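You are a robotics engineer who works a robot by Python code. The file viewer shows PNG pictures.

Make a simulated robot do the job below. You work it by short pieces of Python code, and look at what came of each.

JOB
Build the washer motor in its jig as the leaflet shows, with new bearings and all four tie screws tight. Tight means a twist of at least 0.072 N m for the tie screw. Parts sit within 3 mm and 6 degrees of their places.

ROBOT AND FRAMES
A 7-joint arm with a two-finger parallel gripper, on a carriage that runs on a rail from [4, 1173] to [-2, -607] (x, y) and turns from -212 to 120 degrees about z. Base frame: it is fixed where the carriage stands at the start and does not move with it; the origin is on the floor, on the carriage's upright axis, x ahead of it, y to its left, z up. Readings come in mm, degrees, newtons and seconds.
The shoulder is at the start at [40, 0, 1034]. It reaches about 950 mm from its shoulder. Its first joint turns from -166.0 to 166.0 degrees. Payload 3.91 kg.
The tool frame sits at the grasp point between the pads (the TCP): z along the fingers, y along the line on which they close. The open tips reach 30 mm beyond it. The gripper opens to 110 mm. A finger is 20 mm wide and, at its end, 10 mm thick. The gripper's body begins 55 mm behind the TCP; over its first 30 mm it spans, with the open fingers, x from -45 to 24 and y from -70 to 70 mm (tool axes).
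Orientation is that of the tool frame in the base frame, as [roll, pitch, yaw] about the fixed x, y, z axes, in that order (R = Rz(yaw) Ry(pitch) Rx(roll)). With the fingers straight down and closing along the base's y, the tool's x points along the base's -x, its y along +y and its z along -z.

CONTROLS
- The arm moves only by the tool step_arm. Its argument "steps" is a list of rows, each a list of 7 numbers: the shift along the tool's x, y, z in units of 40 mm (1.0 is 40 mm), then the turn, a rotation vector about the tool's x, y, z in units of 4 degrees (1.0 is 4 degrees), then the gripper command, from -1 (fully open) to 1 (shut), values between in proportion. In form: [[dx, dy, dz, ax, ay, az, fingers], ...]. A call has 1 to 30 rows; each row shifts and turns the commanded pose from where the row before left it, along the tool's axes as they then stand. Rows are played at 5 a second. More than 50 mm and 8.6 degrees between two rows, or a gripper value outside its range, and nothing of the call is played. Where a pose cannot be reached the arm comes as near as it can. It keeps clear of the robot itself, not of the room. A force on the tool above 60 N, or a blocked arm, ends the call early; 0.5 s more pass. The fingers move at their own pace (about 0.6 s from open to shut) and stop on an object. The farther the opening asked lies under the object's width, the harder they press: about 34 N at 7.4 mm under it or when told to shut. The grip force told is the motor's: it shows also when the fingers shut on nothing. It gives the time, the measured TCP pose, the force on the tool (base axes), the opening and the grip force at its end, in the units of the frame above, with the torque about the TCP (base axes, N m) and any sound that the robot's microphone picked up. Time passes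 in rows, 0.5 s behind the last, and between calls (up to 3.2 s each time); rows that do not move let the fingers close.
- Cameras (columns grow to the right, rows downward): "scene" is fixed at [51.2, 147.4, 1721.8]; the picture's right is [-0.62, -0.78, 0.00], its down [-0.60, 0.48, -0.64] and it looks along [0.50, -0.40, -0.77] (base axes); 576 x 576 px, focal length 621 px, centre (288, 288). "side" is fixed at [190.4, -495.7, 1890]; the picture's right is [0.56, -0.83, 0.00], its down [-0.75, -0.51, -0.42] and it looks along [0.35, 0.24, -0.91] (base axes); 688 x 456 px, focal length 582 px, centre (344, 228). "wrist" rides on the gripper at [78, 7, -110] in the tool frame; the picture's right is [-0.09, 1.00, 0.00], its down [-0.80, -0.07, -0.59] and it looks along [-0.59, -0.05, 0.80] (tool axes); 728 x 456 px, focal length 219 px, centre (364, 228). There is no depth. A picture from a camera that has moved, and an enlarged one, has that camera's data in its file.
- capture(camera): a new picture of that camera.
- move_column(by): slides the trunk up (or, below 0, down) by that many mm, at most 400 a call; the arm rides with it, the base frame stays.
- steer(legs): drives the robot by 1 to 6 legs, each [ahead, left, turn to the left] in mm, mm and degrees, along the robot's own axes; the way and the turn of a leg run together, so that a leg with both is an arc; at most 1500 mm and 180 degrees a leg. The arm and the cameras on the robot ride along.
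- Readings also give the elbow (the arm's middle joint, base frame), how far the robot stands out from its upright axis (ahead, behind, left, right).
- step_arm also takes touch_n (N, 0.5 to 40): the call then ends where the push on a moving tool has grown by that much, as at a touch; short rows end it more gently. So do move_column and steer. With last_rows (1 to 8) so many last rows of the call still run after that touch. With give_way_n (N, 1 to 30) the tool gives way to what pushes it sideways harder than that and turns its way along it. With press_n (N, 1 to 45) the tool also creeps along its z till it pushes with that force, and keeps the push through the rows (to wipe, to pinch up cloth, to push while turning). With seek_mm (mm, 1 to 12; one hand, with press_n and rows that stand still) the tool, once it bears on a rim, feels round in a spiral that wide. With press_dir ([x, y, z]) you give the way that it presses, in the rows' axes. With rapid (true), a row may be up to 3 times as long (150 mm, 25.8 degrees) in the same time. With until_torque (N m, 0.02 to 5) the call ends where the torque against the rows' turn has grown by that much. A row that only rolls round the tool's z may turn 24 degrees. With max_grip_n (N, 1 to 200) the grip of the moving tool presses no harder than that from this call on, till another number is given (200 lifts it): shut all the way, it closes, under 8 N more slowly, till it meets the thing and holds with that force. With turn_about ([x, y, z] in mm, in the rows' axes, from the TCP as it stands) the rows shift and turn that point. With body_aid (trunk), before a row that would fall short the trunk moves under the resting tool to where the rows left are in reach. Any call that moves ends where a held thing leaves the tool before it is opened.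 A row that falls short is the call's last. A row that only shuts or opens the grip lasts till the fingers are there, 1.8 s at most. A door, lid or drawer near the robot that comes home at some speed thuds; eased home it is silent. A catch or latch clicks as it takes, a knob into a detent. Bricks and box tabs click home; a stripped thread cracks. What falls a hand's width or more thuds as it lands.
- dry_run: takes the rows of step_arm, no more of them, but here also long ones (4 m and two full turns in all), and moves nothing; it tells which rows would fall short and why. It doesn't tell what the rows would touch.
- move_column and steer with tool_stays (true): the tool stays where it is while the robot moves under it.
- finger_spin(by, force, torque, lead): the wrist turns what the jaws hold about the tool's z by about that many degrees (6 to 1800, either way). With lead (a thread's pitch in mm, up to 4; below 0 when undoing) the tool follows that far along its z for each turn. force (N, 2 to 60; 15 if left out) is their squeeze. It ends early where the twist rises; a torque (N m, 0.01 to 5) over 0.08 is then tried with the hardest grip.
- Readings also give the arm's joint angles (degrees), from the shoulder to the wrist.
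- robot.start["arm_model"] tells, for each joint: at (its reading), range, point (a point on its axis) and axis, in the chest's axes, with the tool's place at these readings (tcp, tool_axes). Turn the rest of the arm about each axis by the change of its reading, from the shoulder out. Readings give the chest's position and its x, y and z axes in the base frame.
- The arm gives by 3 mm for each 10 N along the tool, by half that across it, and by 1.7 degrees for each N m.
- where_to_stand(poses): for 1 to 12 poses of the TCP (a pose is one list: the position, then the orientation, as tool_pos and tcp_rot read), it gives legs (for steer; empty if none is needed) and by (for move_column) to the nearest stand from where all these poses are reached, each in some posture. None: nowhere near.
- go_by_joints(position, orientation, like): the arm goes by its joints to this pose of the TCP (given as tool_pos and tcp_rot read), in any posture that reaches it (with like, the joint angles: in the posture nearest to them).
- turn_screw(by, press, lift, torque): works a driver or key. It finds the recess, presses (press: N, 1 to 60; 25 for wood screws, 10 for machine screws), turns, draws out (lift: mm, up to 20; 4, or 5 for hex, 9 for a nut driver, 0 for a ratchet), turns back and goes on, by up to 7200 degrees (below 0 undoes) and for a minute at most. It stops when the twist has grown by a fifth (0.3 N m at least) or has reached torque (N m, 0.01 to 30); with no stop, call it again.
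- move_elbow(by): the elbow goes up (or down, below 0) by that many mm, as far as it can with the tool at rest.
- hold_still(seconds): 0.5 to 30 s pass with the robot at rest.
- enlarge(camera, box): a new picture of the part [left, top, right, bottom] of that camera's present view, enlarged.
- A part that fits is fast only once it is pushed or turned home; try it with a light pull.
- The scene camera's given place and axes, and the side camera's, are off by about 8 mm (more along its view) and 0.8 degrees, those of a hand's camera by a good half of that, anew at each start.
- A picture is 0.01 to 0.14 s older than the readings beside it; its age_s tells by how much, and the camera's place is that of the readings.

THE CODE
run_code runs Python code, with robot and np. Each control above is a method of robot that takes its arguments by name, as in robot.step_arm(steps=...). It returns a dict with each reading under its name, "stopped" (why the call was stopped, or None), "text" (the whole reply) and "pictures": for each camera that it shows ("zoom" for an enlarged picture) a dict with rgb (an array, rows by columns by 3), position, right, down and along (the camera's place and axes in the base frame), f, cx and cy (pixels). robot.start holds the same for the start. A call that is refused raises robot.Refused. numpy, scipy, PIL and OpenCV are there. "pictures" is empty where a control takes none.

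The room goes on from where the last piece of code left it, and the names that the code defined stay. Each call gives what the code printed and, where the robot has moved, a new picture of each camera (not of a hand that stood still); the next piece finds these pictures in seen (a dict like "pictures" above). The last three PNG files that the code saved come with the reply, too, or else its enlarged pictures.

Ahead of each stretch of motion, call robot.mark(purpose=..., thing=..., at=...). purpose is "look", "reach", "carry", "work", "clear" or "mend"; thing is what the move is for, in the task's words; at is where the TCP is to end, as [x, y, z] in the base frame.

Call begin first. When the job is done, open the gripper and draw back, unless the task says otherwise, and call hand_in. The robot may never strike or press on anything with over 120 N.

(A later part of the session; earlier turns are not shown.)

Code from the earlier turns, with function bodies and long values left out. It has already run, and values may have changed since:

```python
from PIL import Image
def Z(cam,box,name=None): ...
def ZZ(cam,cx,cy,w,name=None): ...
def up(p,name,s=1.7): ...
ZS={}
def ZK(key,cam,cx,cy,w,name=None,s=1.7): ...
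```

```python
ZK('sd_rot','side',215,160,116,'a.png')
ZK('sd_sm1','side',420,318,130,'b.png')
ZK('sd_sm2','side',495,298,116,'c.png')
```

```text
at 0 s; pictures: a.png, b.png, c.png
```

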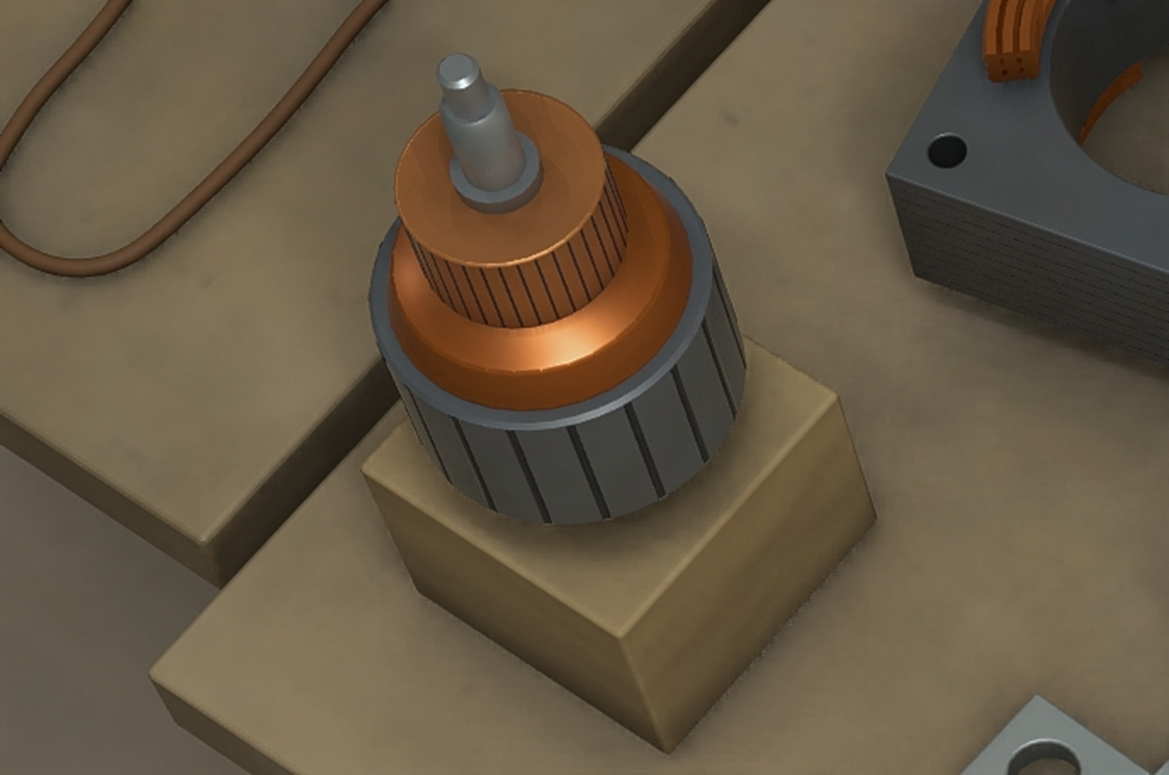

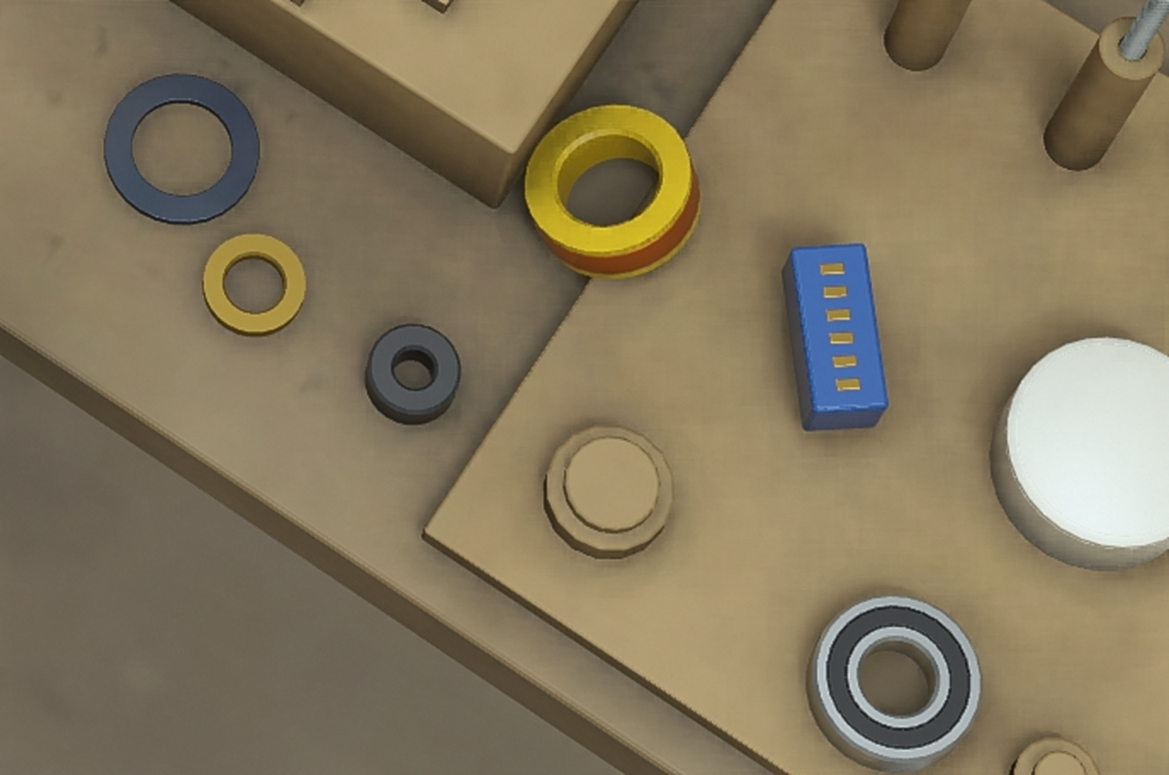

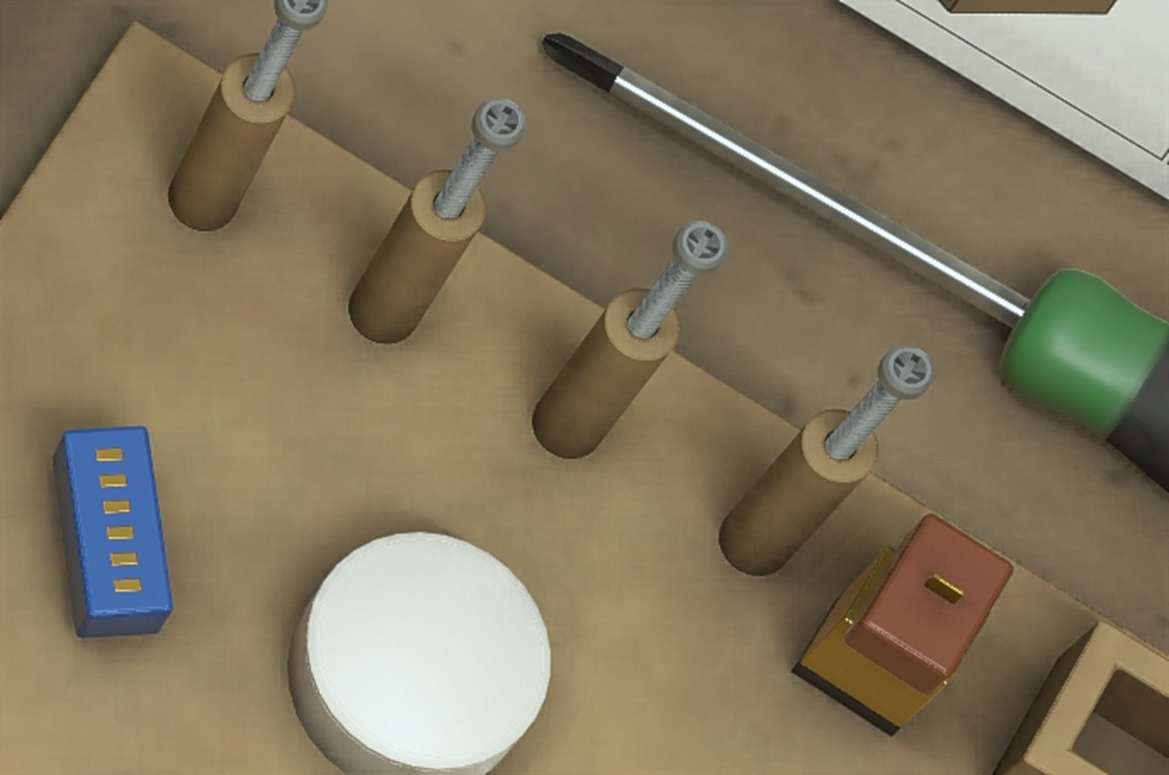

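```python
ZK('sc_sm1','scene',358,300,96,'a.png')
ZK('sc_sm2','scene',368,225,96,'b.png')
ZK('sc_sm3','scene',432,232,110,'c.png')
```

```text
at 0 s; pictures: a.png, b.png, c.png
```

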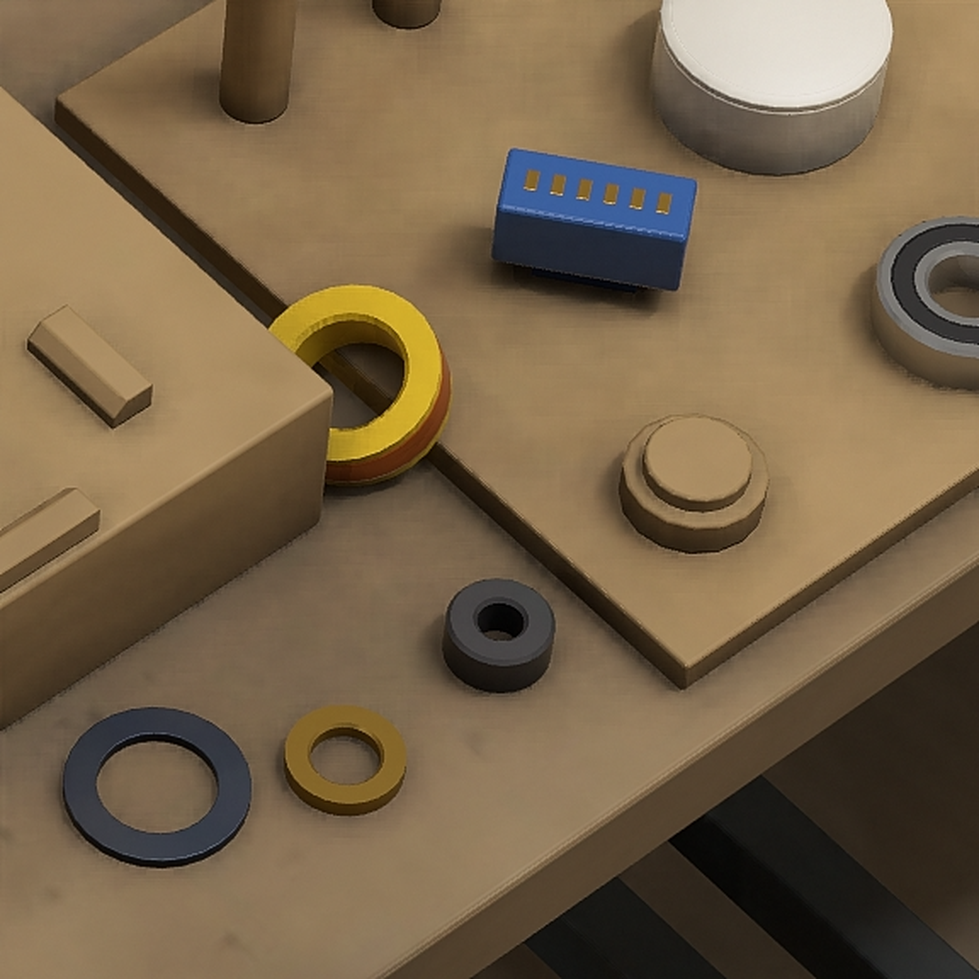

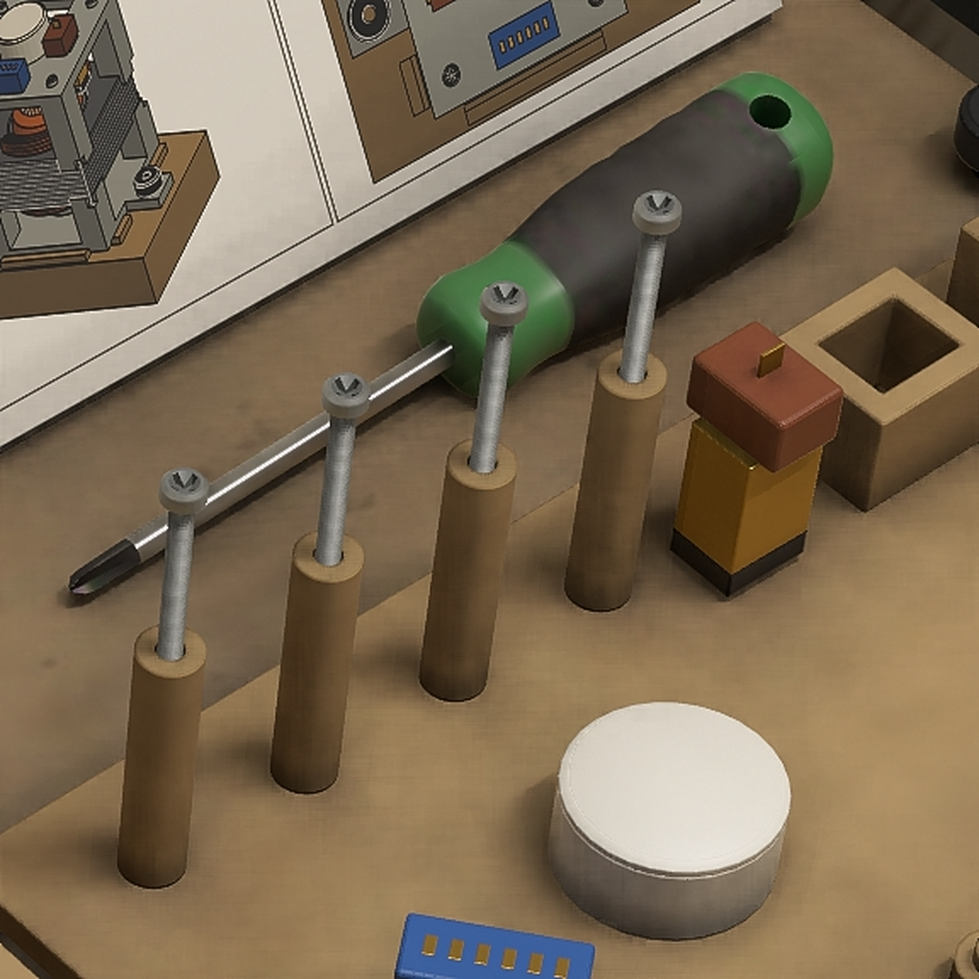

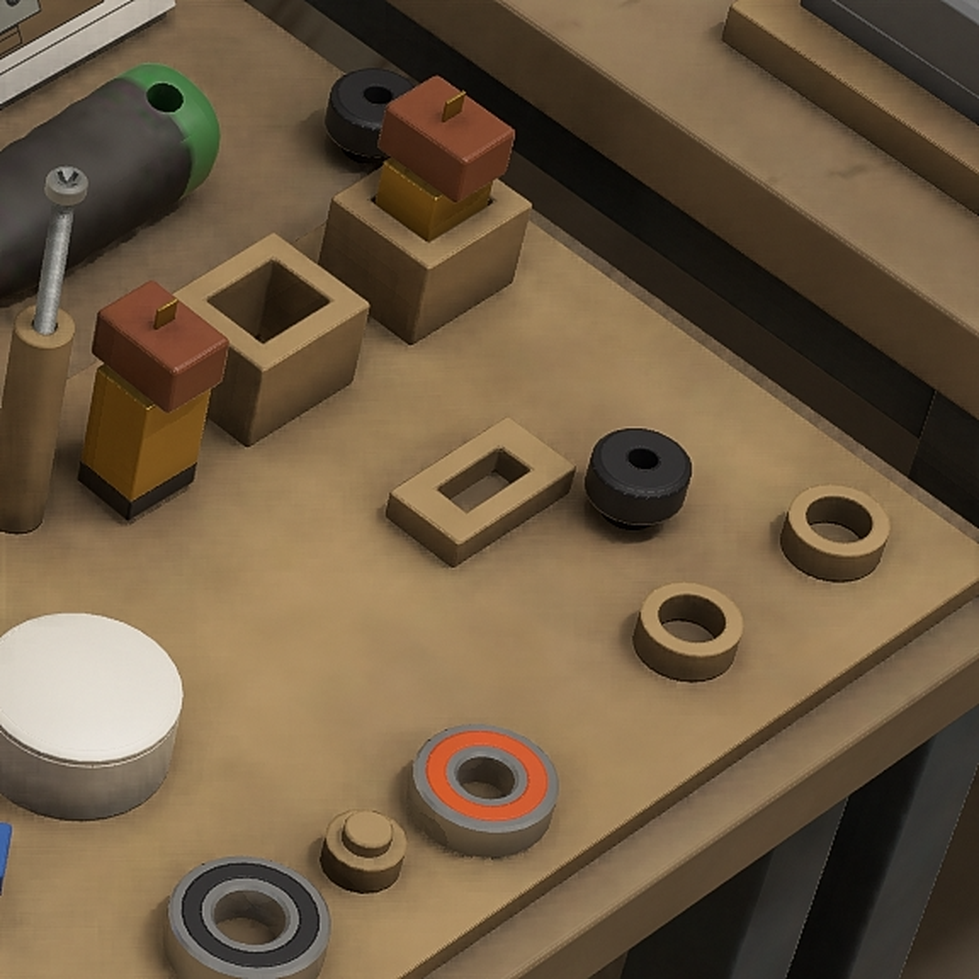

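```python
ZK('sd_sm3','side',565,330,116,'a.png')
ZK('sd_sm4','side',510,378,140,'b.png')
```

```text
at 0 s; pictures: a.png, b.png
```

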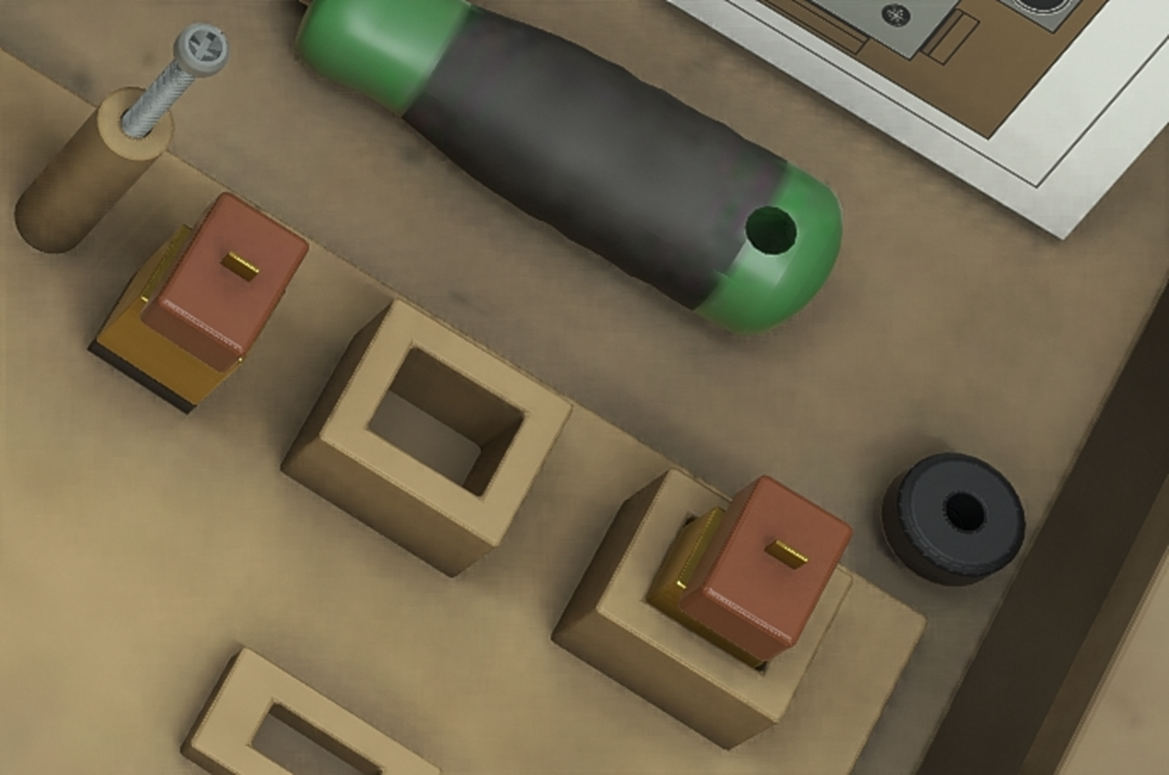

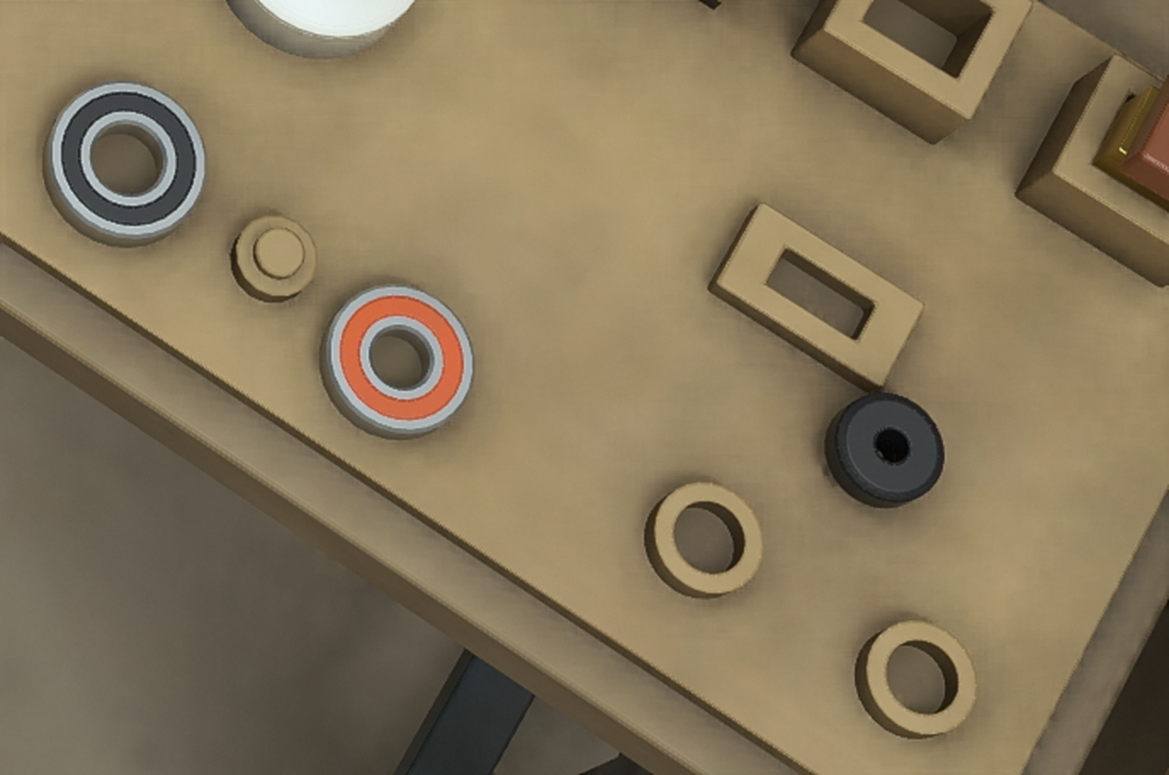

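```python
from scipy.spatial.transform import Rotation as Ro
from scipy.optimize import least_squares
np.set_printoptions(precision=2,suppress=True,linewidth=160)
BASE={c:robot.start['pictures'][c] for c in('scene','side')}
def camR(p):
    R=np.array([p['right'],p['down'],p['along']],float)
    U,_,V=np.linalg.svd(R); return U@V
def nrm(p,uv,s=1.7):
    H,W=p['rgb'].shape[:2]
    sx=int(W*s)/W; sy=int(H*s)/H
    return np.array([(uv[0]/sx-p['cx'])/p['f'],(uv[1]/sy-p['cy'])/p['f']])
OBS={}
def ob(name,ka,a,kb,b):
    OBS[name]={'scene':nrm(ZS[ka],a),'side':nrm(ZS[kb],b)}
L=[('lowA',(176,370),(553,89)),('lowB',(557,152),(876,313)),('lowC',(796,457),(607,619)),('lowD',(405,694),(280,385)),
('earP',(158,700),(319,219)),('earM',(823,303),(877,618)),('earP1',(59,689),(313,141)),('earP2',(132,793),(228,233)),('earM1',(843,225),(973,609)),('earM2',(920,319),(888,707)),('seat',(497,479),(591,402))]
for n,a,b in L: ob(n,'sc_low',a,'sd_low',b)
for n,a,b in [('jigA',(34,458),(439,53)),('jigB',(592,129),(983,382)),('jigC',(913,421),(733,750)),('jigD',(344,790),(178,394)),('jigH',(475,438),(580,386)),('jigDb',(349,875),(180,441))]: ob(n,'sc_jig',a,'sd_jig',b)
for n,a,b in [('stA',(129,470),(485,137)),('stB',(497,171),(843,258)),('stC',(806,410),(679,571)),('stD',(438,730),(313,442)),('stcA',(51,482),(464,91)),('stcB',(505,113),(904,239)),('stcC',(882,404),(704,622)),('stcCb',(923,522),(720,722))]: ob(n,'sc_st',a,'sd_st',b)
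for n,a,b in [('upA',(169,336),(568,134)),('upB',(605,186),(814,364)),('upC',(764,511),(539,581)),('upD',(312,675),(294,341)),('upH',(460,409),(554,344)),('upcA',(77,310),(573,66)),('upcB',(650,115),(899,372)),('upcC',(863,540),(535,658)),('upcD',(265,761),(212,341))]: ob(n,'sc_up',a,'sd_up',b)
for n,a,b in [('rotT',(287,74),(458,71)),('rbD',(396,783),(362,469)),('rbC',(791,521),(621,638)),('rbCb',(846,658),(669,753)),('rbDb',(465,916),(418,593))]: ob(n,'sc_rot',a,'sd_rot',b)
for n,a,b in [('wave',(157,783),(182,147)),('brass',(345,754),(254,283)),('mag',(500,620),(413,367)),('coil',(353,372),(608,179)),('bdD',(686,668),(425,530)),('peg1',(697,459),(612,483))]: ob(n,'sc_sm1',a,'sd_sm1',b)
ob('bdA','sc_sm1',(56,99),'sd_sm2',(136,21))
ob('scr1','sc_sm2',(184,485),'sd_jig',(1107,529))
for n,a,b in [('scr2',(346,388),(500,119)),('scr3',(504,296),(701,243)),('scr4',(657,206),(908,368)),('cap',(675,785),(429,649)),('dtip',(72,589),(544,42))]: ob(n,'sc_sm2',a,'sd_sm2',b)
for n,a,b in [('brgK',(249,913),(127,159)),('brgO',(485,776),(401,357)),('rub1',(643,459),(892,445)),('rh1',(690,618),(709,538)),('rh2',(838,520),(920,678)),('peg2',(367,830),(279,252))]: ob(n,'sc_sm3',a,'sd_sm4',b)
for n,a,b in [('rub2',(378,94),(964,511)),('dhole',(165,97),(771,230))]: ob(n,'sc_sm3',a,'sd_sm3',b)
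CAM={c:[np.array(BASE[c]['position'],float),camR(BASE[c])] for c in BASE}
CAM0={c:[v[0].copy(),v[1].copy()] for c,v in CAM.items()}
def tri(rays):
    A=np.zeros((3,3));b=np.zeros(3)
    for o,d in rays:
        d=d/np.linalg.norm(d);M=np.eye(3)-np.outer(d,d);A+=M;b+=M@o
    X=np.linalg.solve(A,b)
    return X
def tri_obs(o,C=None):
    C=C or CAM
    return tri([(C[c][0],C[c][1].T@np.r_[o[c],1]) for c in o])
def prj(C,X):
    v=C[1]@(np.asarray(X)-C[0]); return v[:2]/v[2]
LEVEL=[['lowA','lowB','lowC','lowD'],['earP','earM','earP1','earP2','earM1','earM2'],['jigA','jigB','jigC','jigD','jigH'],['stA','stB','stC','stD','stcA','stcB','stcC'],['upA','upB','upC','upD','upcA','upcB','upcC','upcD'],['scr1','scr2','scr3','scr4'],['rh1','rh2'],['bdA','bdD'],['jigDb','rbCb','rbDb']]
def mk(x):
    return {c:[CAM0[c][0]+x[6*i:6*i+3],CAM0[c][1]@Ro.from_rotvec(np.radians(x[6*i+3:6*i+6])).as_matrix().T] for i,c in enumerate(('scene','side'))}
def res(x):
    C=mk(x);r=[];P={}
    for n,o in OBS.items():
        X=tri_obs(o,C);P[n]=X
        for c in o: r+=list((prj(C[c],X)-o[c])*1100/0.25)
    for g in LEVEL:
        z=np.array([P[n][2] for n in g]); r+=list((z-z.mean())/0.4)
    r+=list(x[[0,1,2,6,7,8]]/6)+list(x[[3,4,5,9,10,11]]/0.5)
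    return np.array(r)
s=least_squares(res,np.zeros(12),loss='soft_l1')
print(s.x,s.cost)
CAM=mk(s.x)
P={n:tri_obs(o) for n,o in OBS.items()}
for n,X in P.items(): print(n,X,np.round(np.linalg.norm(prj(CAM['side'],X)-OBS[n]['side'])*1100,2))
```

```text
[-3.08 -0.84  7.54  0.06 -0.04 -0.48  3.09  0.84 -7.54  0.37  0.26  0.12] 33.575868822221025
lowA [601.7  -55.32 830.2 ] 0.08
lowB [ 597.07 -140.03  829.89] 0.11
lowC [ 512.47 -135.35  829.74] 0.17
lowD [516.93 -50.51 830.19] 0.06
earP [561.37 -20.52 799.42] 0.06
earM [ 552.78 -170.    799.36] 0.04
earP1 [575.79  -7.52 798.17] 0.04
earP2 [548.33  -6.49 798.79] 0.03
earM1 [ 565.75 -184.56  798.02] 0.02
earM2 [ 538.3  -182.95  798.41] 0.05
seat [557.01 -95.43 805.82] 0.05
jigA [ 692.25 -205.09  829.93] 0.01
jigB [ 689.92 -395.68  830.64] 0.18
jigC [ 553.69 -394.37  830.42] 0.26
jigD [ 555.73 -204.15  829.84] 0.14
jigH [ 622.92 -299.68  830.95] 0.06
jigDb [ 555.6  -203.46  792.83] 0.42
stA [735.24  85.91 843.76] 0.04
stB [753.17   3.06 843.38] 0.05
stC [670.33 -14.81 843.12] 0.02
stD [652.5   68.28 843.42] 0.03
stcA [742.96  97.85 842.38] 0.09
stcB [764.79  -4.64 842.77] 0.08
stcC [663.5  -26.27 842.28] 0.09
stcCb [663.01 -26.4  803.09] 0.07
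upA [755.12 -98.95 856.04] 0.09
upB [ 734.83 -181.45  856.02] 0.0
upC [ 652.54 -161.21  855.79] 0.0
upD [672.72 -78.65 856.01] 0.01
upH [ 703.93 -130.13  859.74] 0.07
upcA [771.68 -89.03 855.67] 0.01
upcB [ 744.86 -198.37  854.88] 0.23
upcC [ 636.09 -171.45  855.38] 0.07
upcD [662.45 -62.67 855.39] 0.05
rotT [558.22  84.78 972.57] 0.02
rbD [523.54 119.83 843.34] 0.07
rbC [523.07  50.56 842.9 ] 0.11
rbCb [523.11  50.66 792.95] 0.06
rbDb [523.58 120.36 792.17] 0.38
wave [ 526.67 -329.92  793.29] 0.03
brass [ 509.12 -360.01  794.7 ] 0.07
mag [ 510.64 -399.19  800.95] 0.04
coil [ 566.89 -412.74  809.67] 0.5
bdD [ 482.71 -419.95  797.69] 0.07
peg1 [ 510.3  -448.01  809.97] 0.06
bdA [ 661.92 -421.83  797.49] 0.11
scr1 [ 636.64 -451.33  903.26] 0.22
scr2 [ 636.22 -491.77  903.54] 0.07
scr3 [ 635.65 -532.11  903.41] 0.0
scr4 [ 635.57 -572.69  902.98] 0.02
cap [ 574.41 -530.85  819.31] 0.07
dtip [ 704.37 -490.73  796.26] 0.26
brgK [ 508.32 -518.1   810.32] 0.29
brgO [ 504.47 -589.22  808.25] 0.01
rub1 [ 544.81 -684.56  816.14] 0.2
rh1 [ 508.22 -662.33  807.18] 0.18
rh2 [ 507.3  -712.47  807.44] 0.13
peg2 [ 509.19 -556.01  809.75] 0.08
rub2 [ 675.94 -736.82  808.91] 0.09
dhole [ 698.78 -682.48  822.6 ] 0.08
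at 0 s; pictures: none, as the robot has not moved
```

```python
def cam_of(key): return 'scene' if key.startswith('sc') else 'side'
def onz(key,uv,z,s=1.7):
    C=CAM[cam_of(key)]; d=C[1].T@np.r_[nrm(ZS[key],uv,s),1]
    return C[0]+d*(z-C[0][2])/d[2]
def dia(key,a,b,z): return np.linalg.norm(onz(key,a,z)-onz(key,b,z))
def loc(X,c,ang):
    a=np.radians(ang); d=np.asarray(X)[:2]-np.asarray(c)[:2]
    return np.array([np.cos(a)*d[0]+np.sin(a)*d[1],-np.sin(a)*d[0]+np.cos(a)*d[1]])
def sq(pre,P=None):
    P=P or globals()['P']
    A,B,C,D=[P[pre+k] for k in 'ABCD']; c=(A+B+C+D)/4
    ex=(A+B-C-D)/2; ey=(A+D-B-C)/2
    ang=np.degrees((np.arctan2(ex[1],ex[0])+np.arctan2(-ey[0],ey[1]))/2)
    return c,ang,np.linalg.norm(ex),np.linalg.norm(ey)
for k in('low','jig','st','up','upc'): print(k,sq(k))
c,a,_,_=sq('up')
for nm,pts in dict(big=[(584,221),(649,172),(777,292),(713,342)],brP=[(398,256),(458,210),(520,270),(460,316)],brM=[(588,440),(649,392),(713,454),(654,502)],con=[(371,441),(401,416),(461,476),(431,502)]).items():
    print(nm,[loc(onz('sd_up',p,855.9),c,a) for p in pts])
print('up boss',dia('sd_up',(473,346),(636,346),859),'hole',dia('sd_up',(522,344),(587,344),859.7),'screw hole',dia('sd_up',(525,581),(553,581),856))
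print('seat out',dia('sd_low',(478,402),(704,402),805.8),'in',dia('sd_low',(503,410),(680,410),804),'cham',dia('sd_low',(497,402),(685,402),805.8),'hole',dia('sd_low',(549,416),(637,416),797),'ear hole',dia('sd_low',(839,618),(915,618),799))
print('stator bore',dia('sd_st',(416,351),(746,351),843),'hole',dia('sd_st',(659,571),(699,571),843))
print('wave',dia('sd_sm1',(104,147),(260,147),793.3),dia('sd_sm1',(132,147),(232,147),793.3))
print('brass',dia('sd_sm1',(203,283),(306,283),794.7),dia('sd_sm1',(223,283),(286,283),794.7))
print('mag',dia('sd_sm1',(366,369),(461,369),801),dia('sd_sm1',(391,367),(436,367),801))
print('coil',dia('sc_sm1',(353,285),(353,460),809),dia('sd_sm1',(525,179),(692,179),809))
print('brgK',dia('sd_sm4',(49,159),(205,159),810),dia('sd_sm4',(91,159),(164,159),810))
print('brgO',dia('sd_sm4',(328,357),(474,357),808),dia('sd_sm4',(370,357),(431,357),808))
print('cap',dia('sd_sm2',(307,649),(551,649),819))
print('scr head',dia('sd_sm2',(676,243),(726,243),903))
print('rub',dia('sd_sm4',(833,445),(945,445),815))
c,a,_,_=sq('jig')
for p in [(466,215),(510,153),(441,199),(318,411),(364,347),(797,417),(845,353),(654,624),(702,556),(572,167),(804,307),(353,459),(590,610)]:
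    print(p,loc(onz('sd_jig',p,831),c,a))
up(Z('wrist',[180,130,560,340]),'a.png')
ZK('sd_coil','side',422,295,60,'b.png')
ZK('sc_coil','scene',345,290,50,'c.png')
```

```text
low (array([557.04, -95.3 , 830.01]), np.float64(-3.1362631323589367), np.float64(84.81834524645556), np.float64(84.89519687596298))
jig (array([ 622.9 , -299.82,  830.21]), np.float64(-0.5658749109213562), np.float64(136.3795117434899), np.float64(190.42038556365839))
st (array([702.81,  35.61, 843.42]), np.float64(12.13344460007168), np.float64(84.67302026977062), np.float64(84.87917592365208))
up (array([ 703.8 , -130.07,  855.97]), np.float64(-13.803849313186419), np.float64(84.80018402602803), np.float64(84.97236523272684))
upc (array([ 703.77, -130.38,  855.33]), np.float64(-13.717583384680056), np.float64(112.20762361179942), np.float64(112.25884606824344))
big [array([29.07, 21.96]), array([49.41, 21.82]), array([ 49.3 , -22.49]), array([ 29.18, -22.5 ])]
brP [array([-9.45, 43.86]), array([ 9.24, 43.98]), array([ 9.08, 21.95]), array([-9.51, 21.92])]
brM [array([ -9.65, -22.59]), array([  9.24, -22.52]), array([  9.06, -44.48]), array([ -9.38, -44.76])]
con [array([-46.66,  10.49]), array([-37.22,  10.88]), array([-37.46, -10.23]), array([-47.01, -10.77])]
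up boss 37.49718503529404 hole 14.945456819591708 screw hole 6.3203861847385765
seat out 46.30180760999387 in 36.30030560709808 cham 38.51654758220535 hole 18.155978513932965 ear hole 15.390238101129695
stator bore 70.32814502235351 hole 8.363685368238224
wave 34.380842200590735 22.03900120896633
brass 22.407087137658394 13.705305668220841
mag 20.38965719556388 9.659867309083424
coil 42.6450675740629 36.127188064382565
brgK 34.55281504169618 16.168918897851285
brgO 31.8237351071277 13.296239273745613
cap 45.20783752472602
scr head 8.786332367461679
rub 24.03600411800408
(466, 215) [27.15 58.08]
(510, 153) [51.79 58.75]
(441, 199) [27.33 67.13]
(318, 411) [-49.92  58.15]
(364, 347) [-25.52  58.68]
(797, 417) [ 27.44 -56.79]
(845, 353) [ 52.7  -57.58]
(654, 624) [-49.8  -57.17]
(702, 556) [-24.65 -57.29]
(572, 167) [58.39 40.98]
(804, 307) [ 58.5  -39.99]
(353, 459) [-56.57  41.29]
(590, 610) [-56.57 -40.03]
at 0 s; pictures: a.png, b.png, c.png
```

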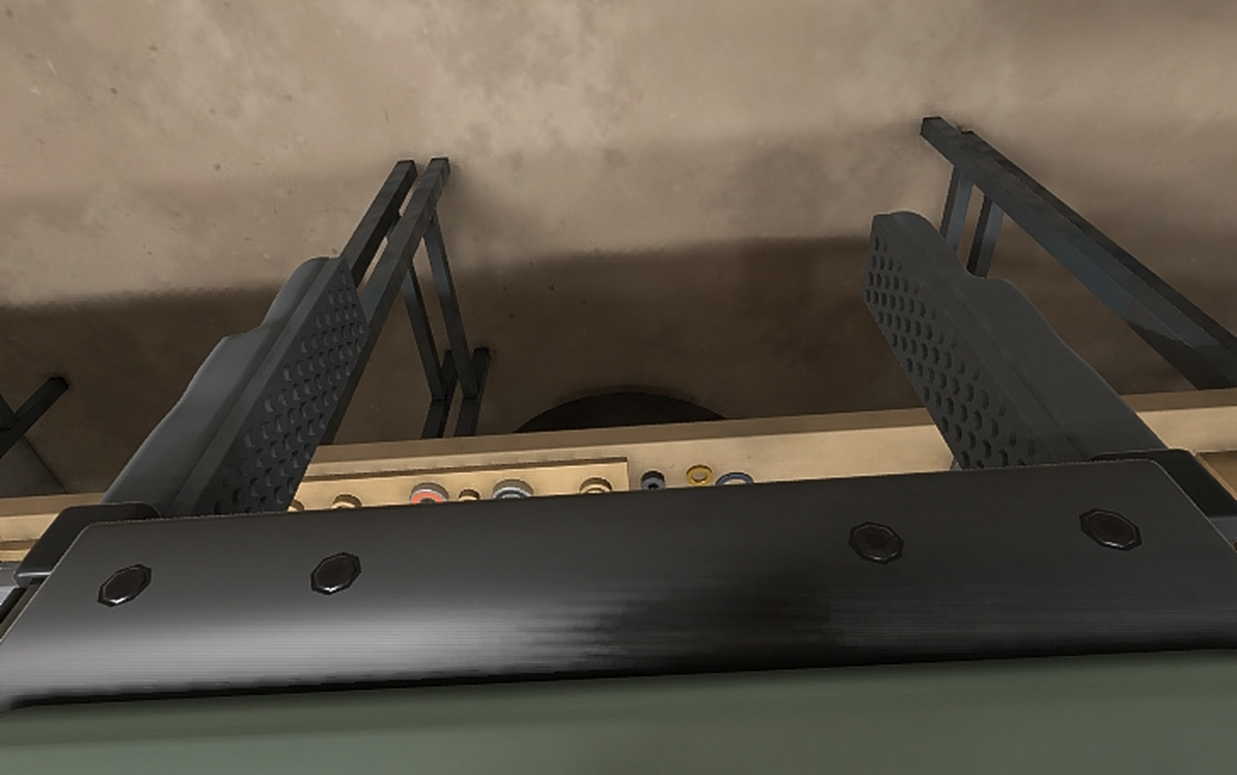

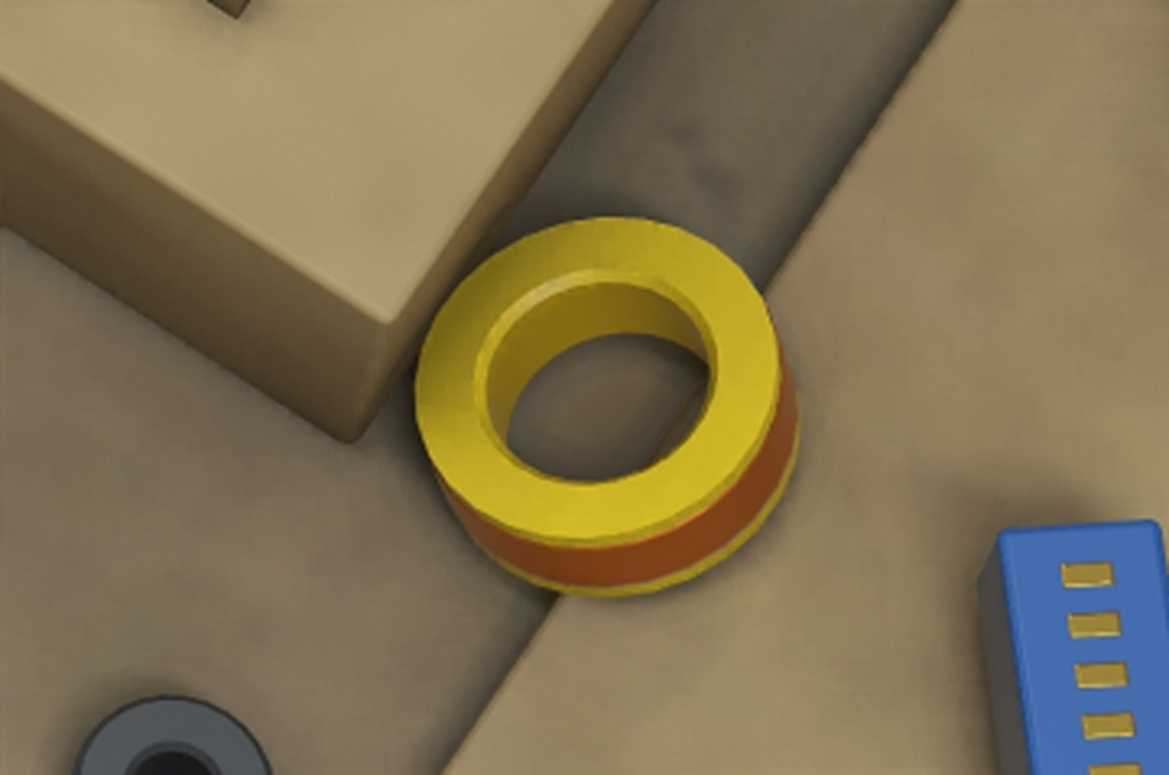

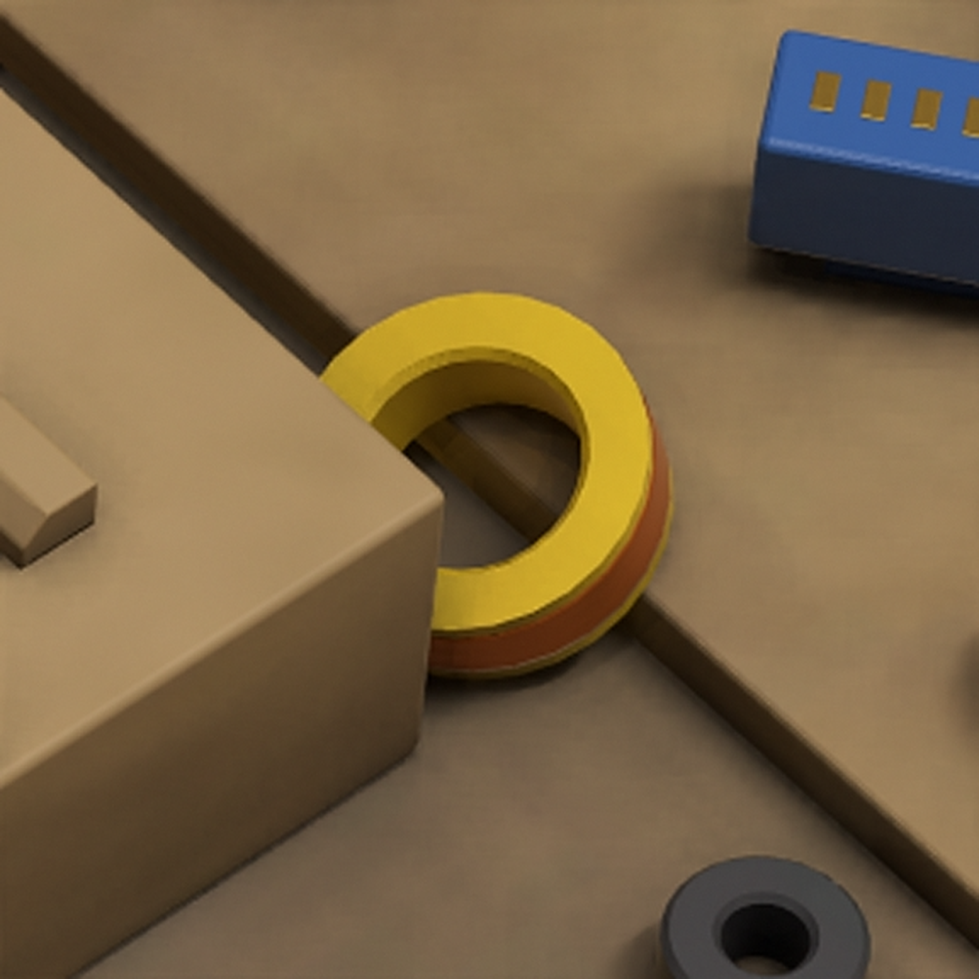

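```python
def Rof(r): return Ro.from_euler('xyz',r['tcp_rot'],degrees=True).as_matrix()
st=robot.start
w=st['pictures']['wrist']
Rt=Rof(st);pt=np.array(st['tool_pos'])
WP0=Rt.T@(w['position']-pt); WR0=camR(w)@Rt
print(WP0,WR0)
fl=Z('wrist',[215,175,336,251]); fr=Z('wrist',[410,165,531,241])
ZS['w0_l']=fl;ZS['w0_r']=fr
def drawtool(p,name,pts):
    import cv2
    im=np.array(Image.fromarray(p['rgb']).resize((int(728*1.7),int(456*1.7)),Image.LANCZOS))
    for X in pts:
        v=WR0@(np.array(X)-WP0); u=(v[:2]/v[2]*p['f']+[p['cx'],p['cy']])*1.7
        cv2.circle(im,(int(u[0]),int(u[1])),3,(255,0,0),-1)
    Image.fromarray(im).save(name)
pts=[(x,y,z) for x in(-10,10) for y in(-55,55,-65,65) for z in (30,0)]
drawtool(fl,'a.png',pts);drawtool(fr,'b.png',pts)
print(robot.where_to_stand(poses=[[703,35,860,180,0,180],[504,-589,830,180,0,180],[623,-300,1100,180,0,180],[558,85,1050,180,0,180]]))
```

```text
[  78.3     7.81 -109.81] [[-0.09  1.   -0.  ]
 [-0.8  -0.07 -0.59]
 [-0.59 -0.05  0.81]]
{'stopped': None, 'text': 'legs: [[-0.5, -153.0, 0.0]]\nby: 100.0', 'legs': [[-0.5, -153.0, 0.0]], 'by': 100.0, 'pictures': {}}
at 0 s; pictures: scene, wrist, side, a.png, b.png
```

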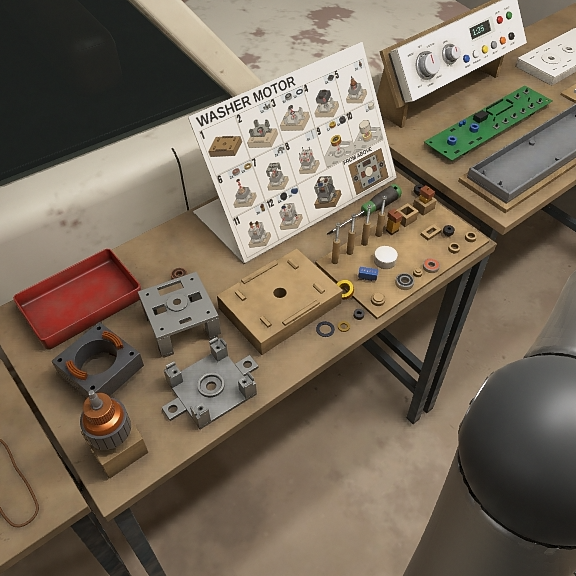

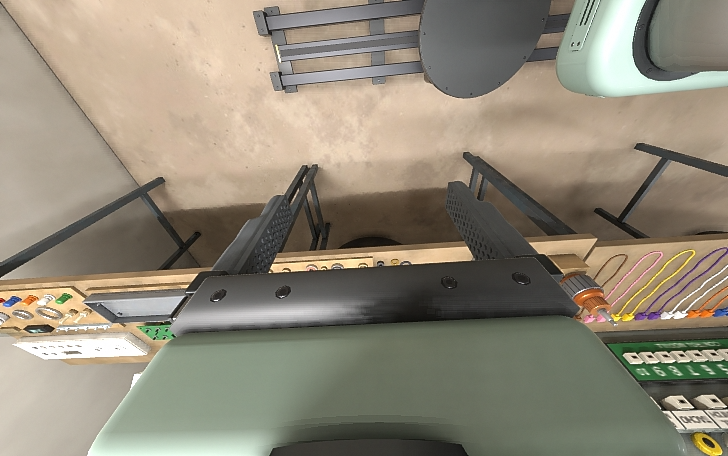

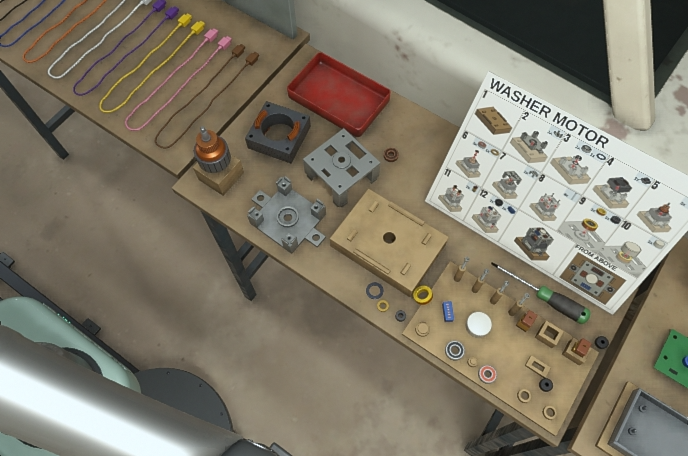

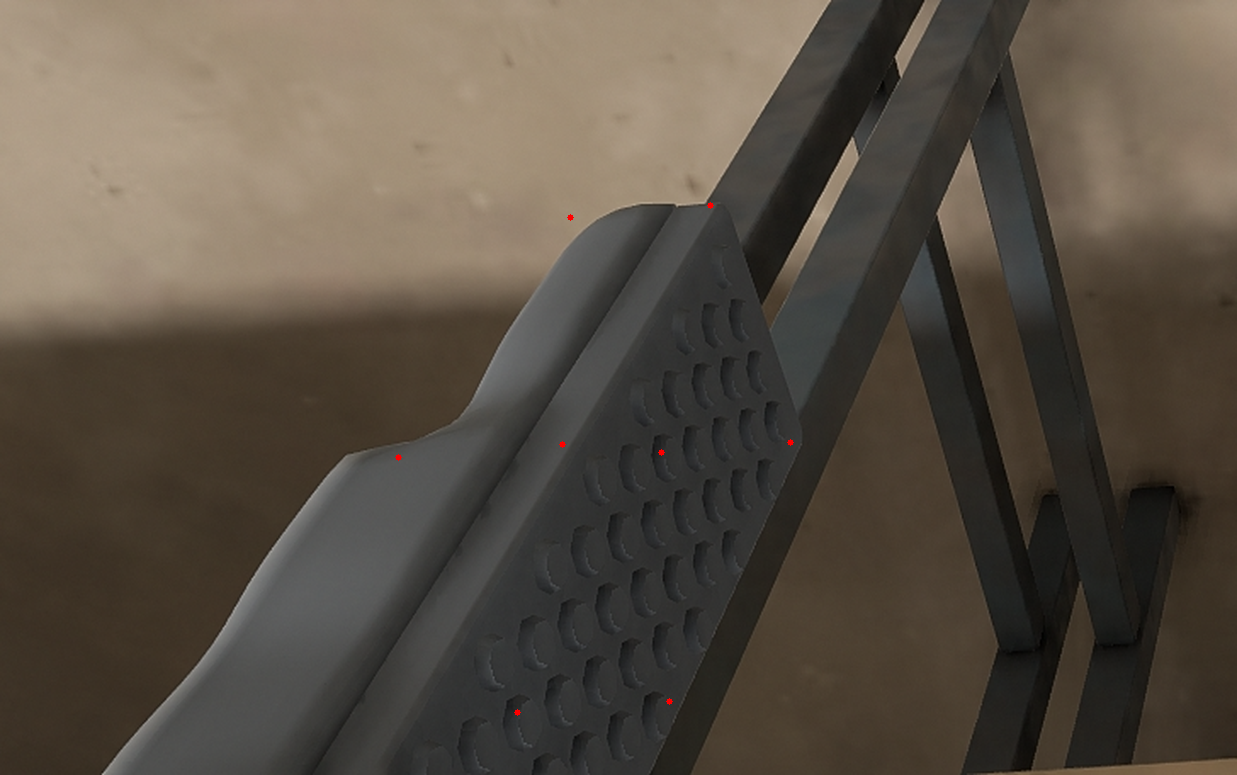

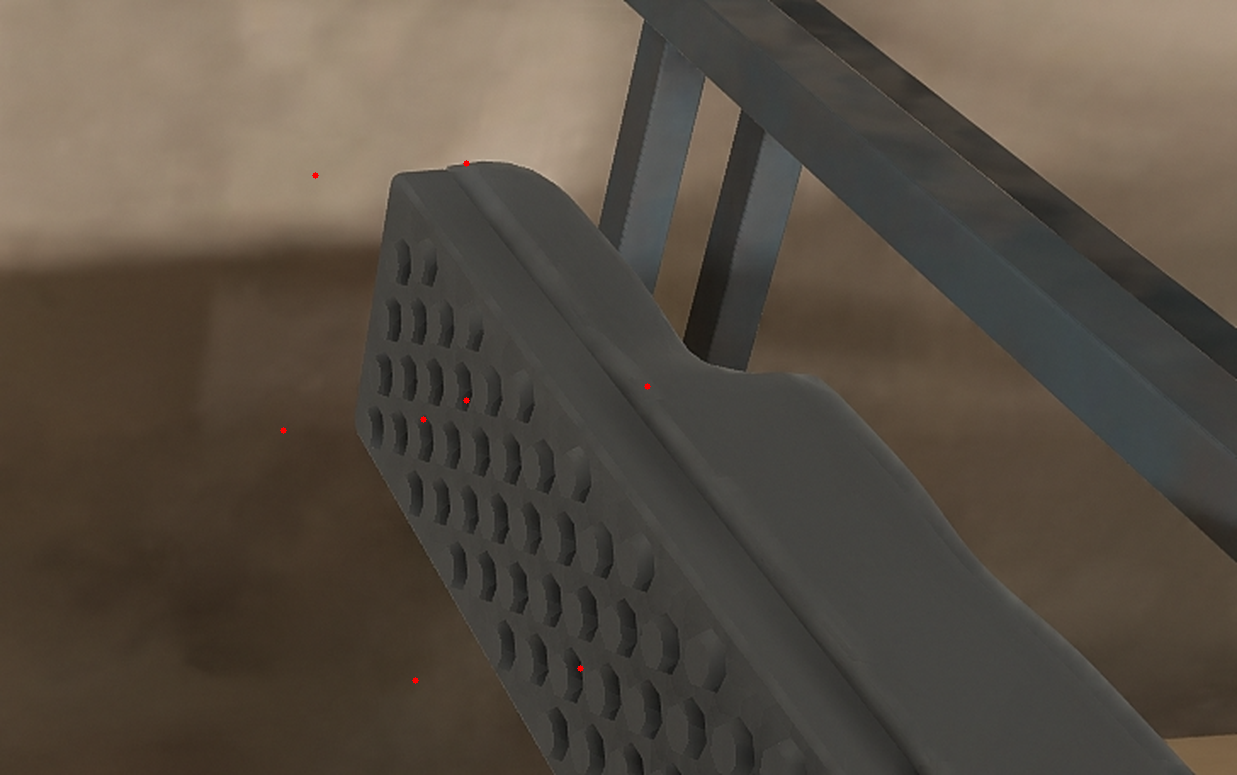

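```python
from scipy.spatial.transform import Slerp
R0=np.diag([-1.,1,-1])
def RZ(a): return Ro.from_euler('z',a,degrees=True).as_matrix()
def RX(a): return Ro.from_euler('x',a,degrees=True).as_matrix()
def RY(a): return Ro.from_euler('y',a,degrees=True).as_matrix()
def Rd(psi): return RZ(psi)@R0
def G(w): return float(np.clip(1-2*w/110,-1,1))
S={'p':np.array(st['tool_pos'],float),'R':Rof(st),'w':110.,'last':st}
LOG=[]
def plan(wps,p=None,R=None,w=None,v=42.,om=7.5,blend=40.,ease=True):
    """wps: list of (pos,R or None,width or None). Corners rounded, sampled evenly, eased at both ends."""
    p=S['p'] if p is None else np.array(p,float); R=S['R'] if R is None else R; w=S['w'] if w is None else w
    Ps=[p];Rs=[R];Ws=[w]
    for q in wps:
        Ps.append(np.array(q[0],float)); Rs.append(q[1] if len(q)>1 and q[1] is not None else Rs[-1]); Ws.append(q[2] if len(q)>2 and q[2] is not None else Ws[-1])
    n=len(Ps)-1; Ps=np.array(Ps)
    sl=Slerp(np.arange(n+1),Ro.from_matrix(np.array(Rs)))
    u=np.linspace(0,n,n*200+1)
    pos=np.stack([np.interp(u,np.arange(n+1),Ps[:,k]) for k in range(3)],1)
    Ls=np.linalg.norm(np.diff(Ps,axis=0),axis=1)
    for i in range(1,n):
        if min(Ls[i-1],Ls[i])<1e-6: continue
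        b=min(blend,0.45*Ls[i-1],0.45*Ls[i]); a0=i-b/Ls[i-1]; a1=i+b/Ls[i]
        A=Ps[i]+(Ps[i-1]-Ps[i])*b/Ls[i-1]; B=Ps[i]+(Ps[i+1]-Ps[i])*b/Ls[i]
        m=(u>=a0)&(u<=a1); t=np.interp(u[m],[a0,i,a1],[0,.5,1])[:,None]
        pos[m]=(1-t)**2*A+2*t*(1-t)*Ps[i]+t**2*B
    rr=sl(u); da=np.degrees((rr[:-1].inv()*rr[1:]).magnitude())
    cost=np.r_[0,np.cumsum(np.maximum(np.linalg.norm(np.diff(pos,axis=0),axis=1)/v,da/om)+1e-9)]
    T=cost[-1]
    N=max(1,int(np.ceil(T-1e-6)))
    if ease and T>1.2:
        N=int(np.ceil(T+1.3)); wt=np.ones(N); wt[0]=.55; wt[-1]=.35
        if N>4: wt[-2]=.8
    else: wt=np.ones(N)
    cs=np.cumsum(wt)/wt.sum()*T
    us=np.clip(np.interp(cs,cost,u),0,n); us[-1]=n
    rows=[];pp,RR=p,R
    for x in us:
        q=np.array([np.interp(x,u,pos[:,k]) for k in range(3)]); Q=sl(x).as_matrix()
        rows.append([*(RR.T@(q-pp)/40),*(np.degrees(Ro.from_matrix(RR.T@Q).as_rotvec())/4),G(np.interp(x,np.arange(n+1),Ws))]); pp,RR=q,Q
    return [[float(z) for z in r] for r in rows],(Ps[-1],Rs[-1],Ws[-1])
def show(r,tag=''):
    S['last']=r; LOG.append((tag,{k:v for k,v in r.items() if k!='pictures'}))
    Rm=Rof(r); e=np.degrees(Ro.from_matrix(Rm@S['R'].T).as_rotvec())
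    print(tag,'pos',r['tool_pos'],'cmd',S['p'],'rot err',e,'F',r['wrist_force'],'T',r['ft_torque'],'w',r['grip_width'],'gf',r['grasp_force'],'stopped',r['stopped'])
    known=('time:','tool_pos','tcp_rot','wrist_force','ft_torque','grip_width','grasp_force','joint angles','elbow','trunk travel','robot x','stands out','chest ')
    for l in r['text'].split('\n'):
        if l.strip() and not l.startswith(known): print('   >',l)
def go(wps,tag='',hold=0,v=42.,om=7.5,blend=40.,ease=True,**kw):
    rows,(p,R,w)=plan(wps,v=v,om=om,blend=blend,ease=ease)
    rows+=[[0,0,0,0,0,0,G(w)]]*hold
    for i in range(0,len(rows),30):
        r=robot.step_arm(steps=rows[i:i+30],**kw)
        if r['stopped']: break
    if r['stopped']: S.update(p=np.array(r['tool_pos'],float),w=w,R=R)
    else: S.update(p=p,R=R,w=w)
    show(r,tag); return r
def dry(wps,**k):
    rows,_=plan(wps,**k); print(len(rows),robot.dry_run(steps=rows[:30])['text'])
o=np.array([0,150,0])
dry([([557,-95,950]+o,Rd(0)),([557,-95,830]+o,),([623,-300,1100]+o,)])
dry([([703,35,960]+o,Rd(12)),([703,35,840]+o,),([703,35,960]+o,)])
dry([([558,85,1080]+o,Rd(0)),([623,-300,1130]+o,)])
dry([([504,-589,830]+o,Rd(0)),([623,-300,1100]+o,)])
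```

```text
27 every row is in reach
26 every row is in reach
29 every row is in reach
22 every row is in reach
at 0 s; pictures: scene, wrist, side
```

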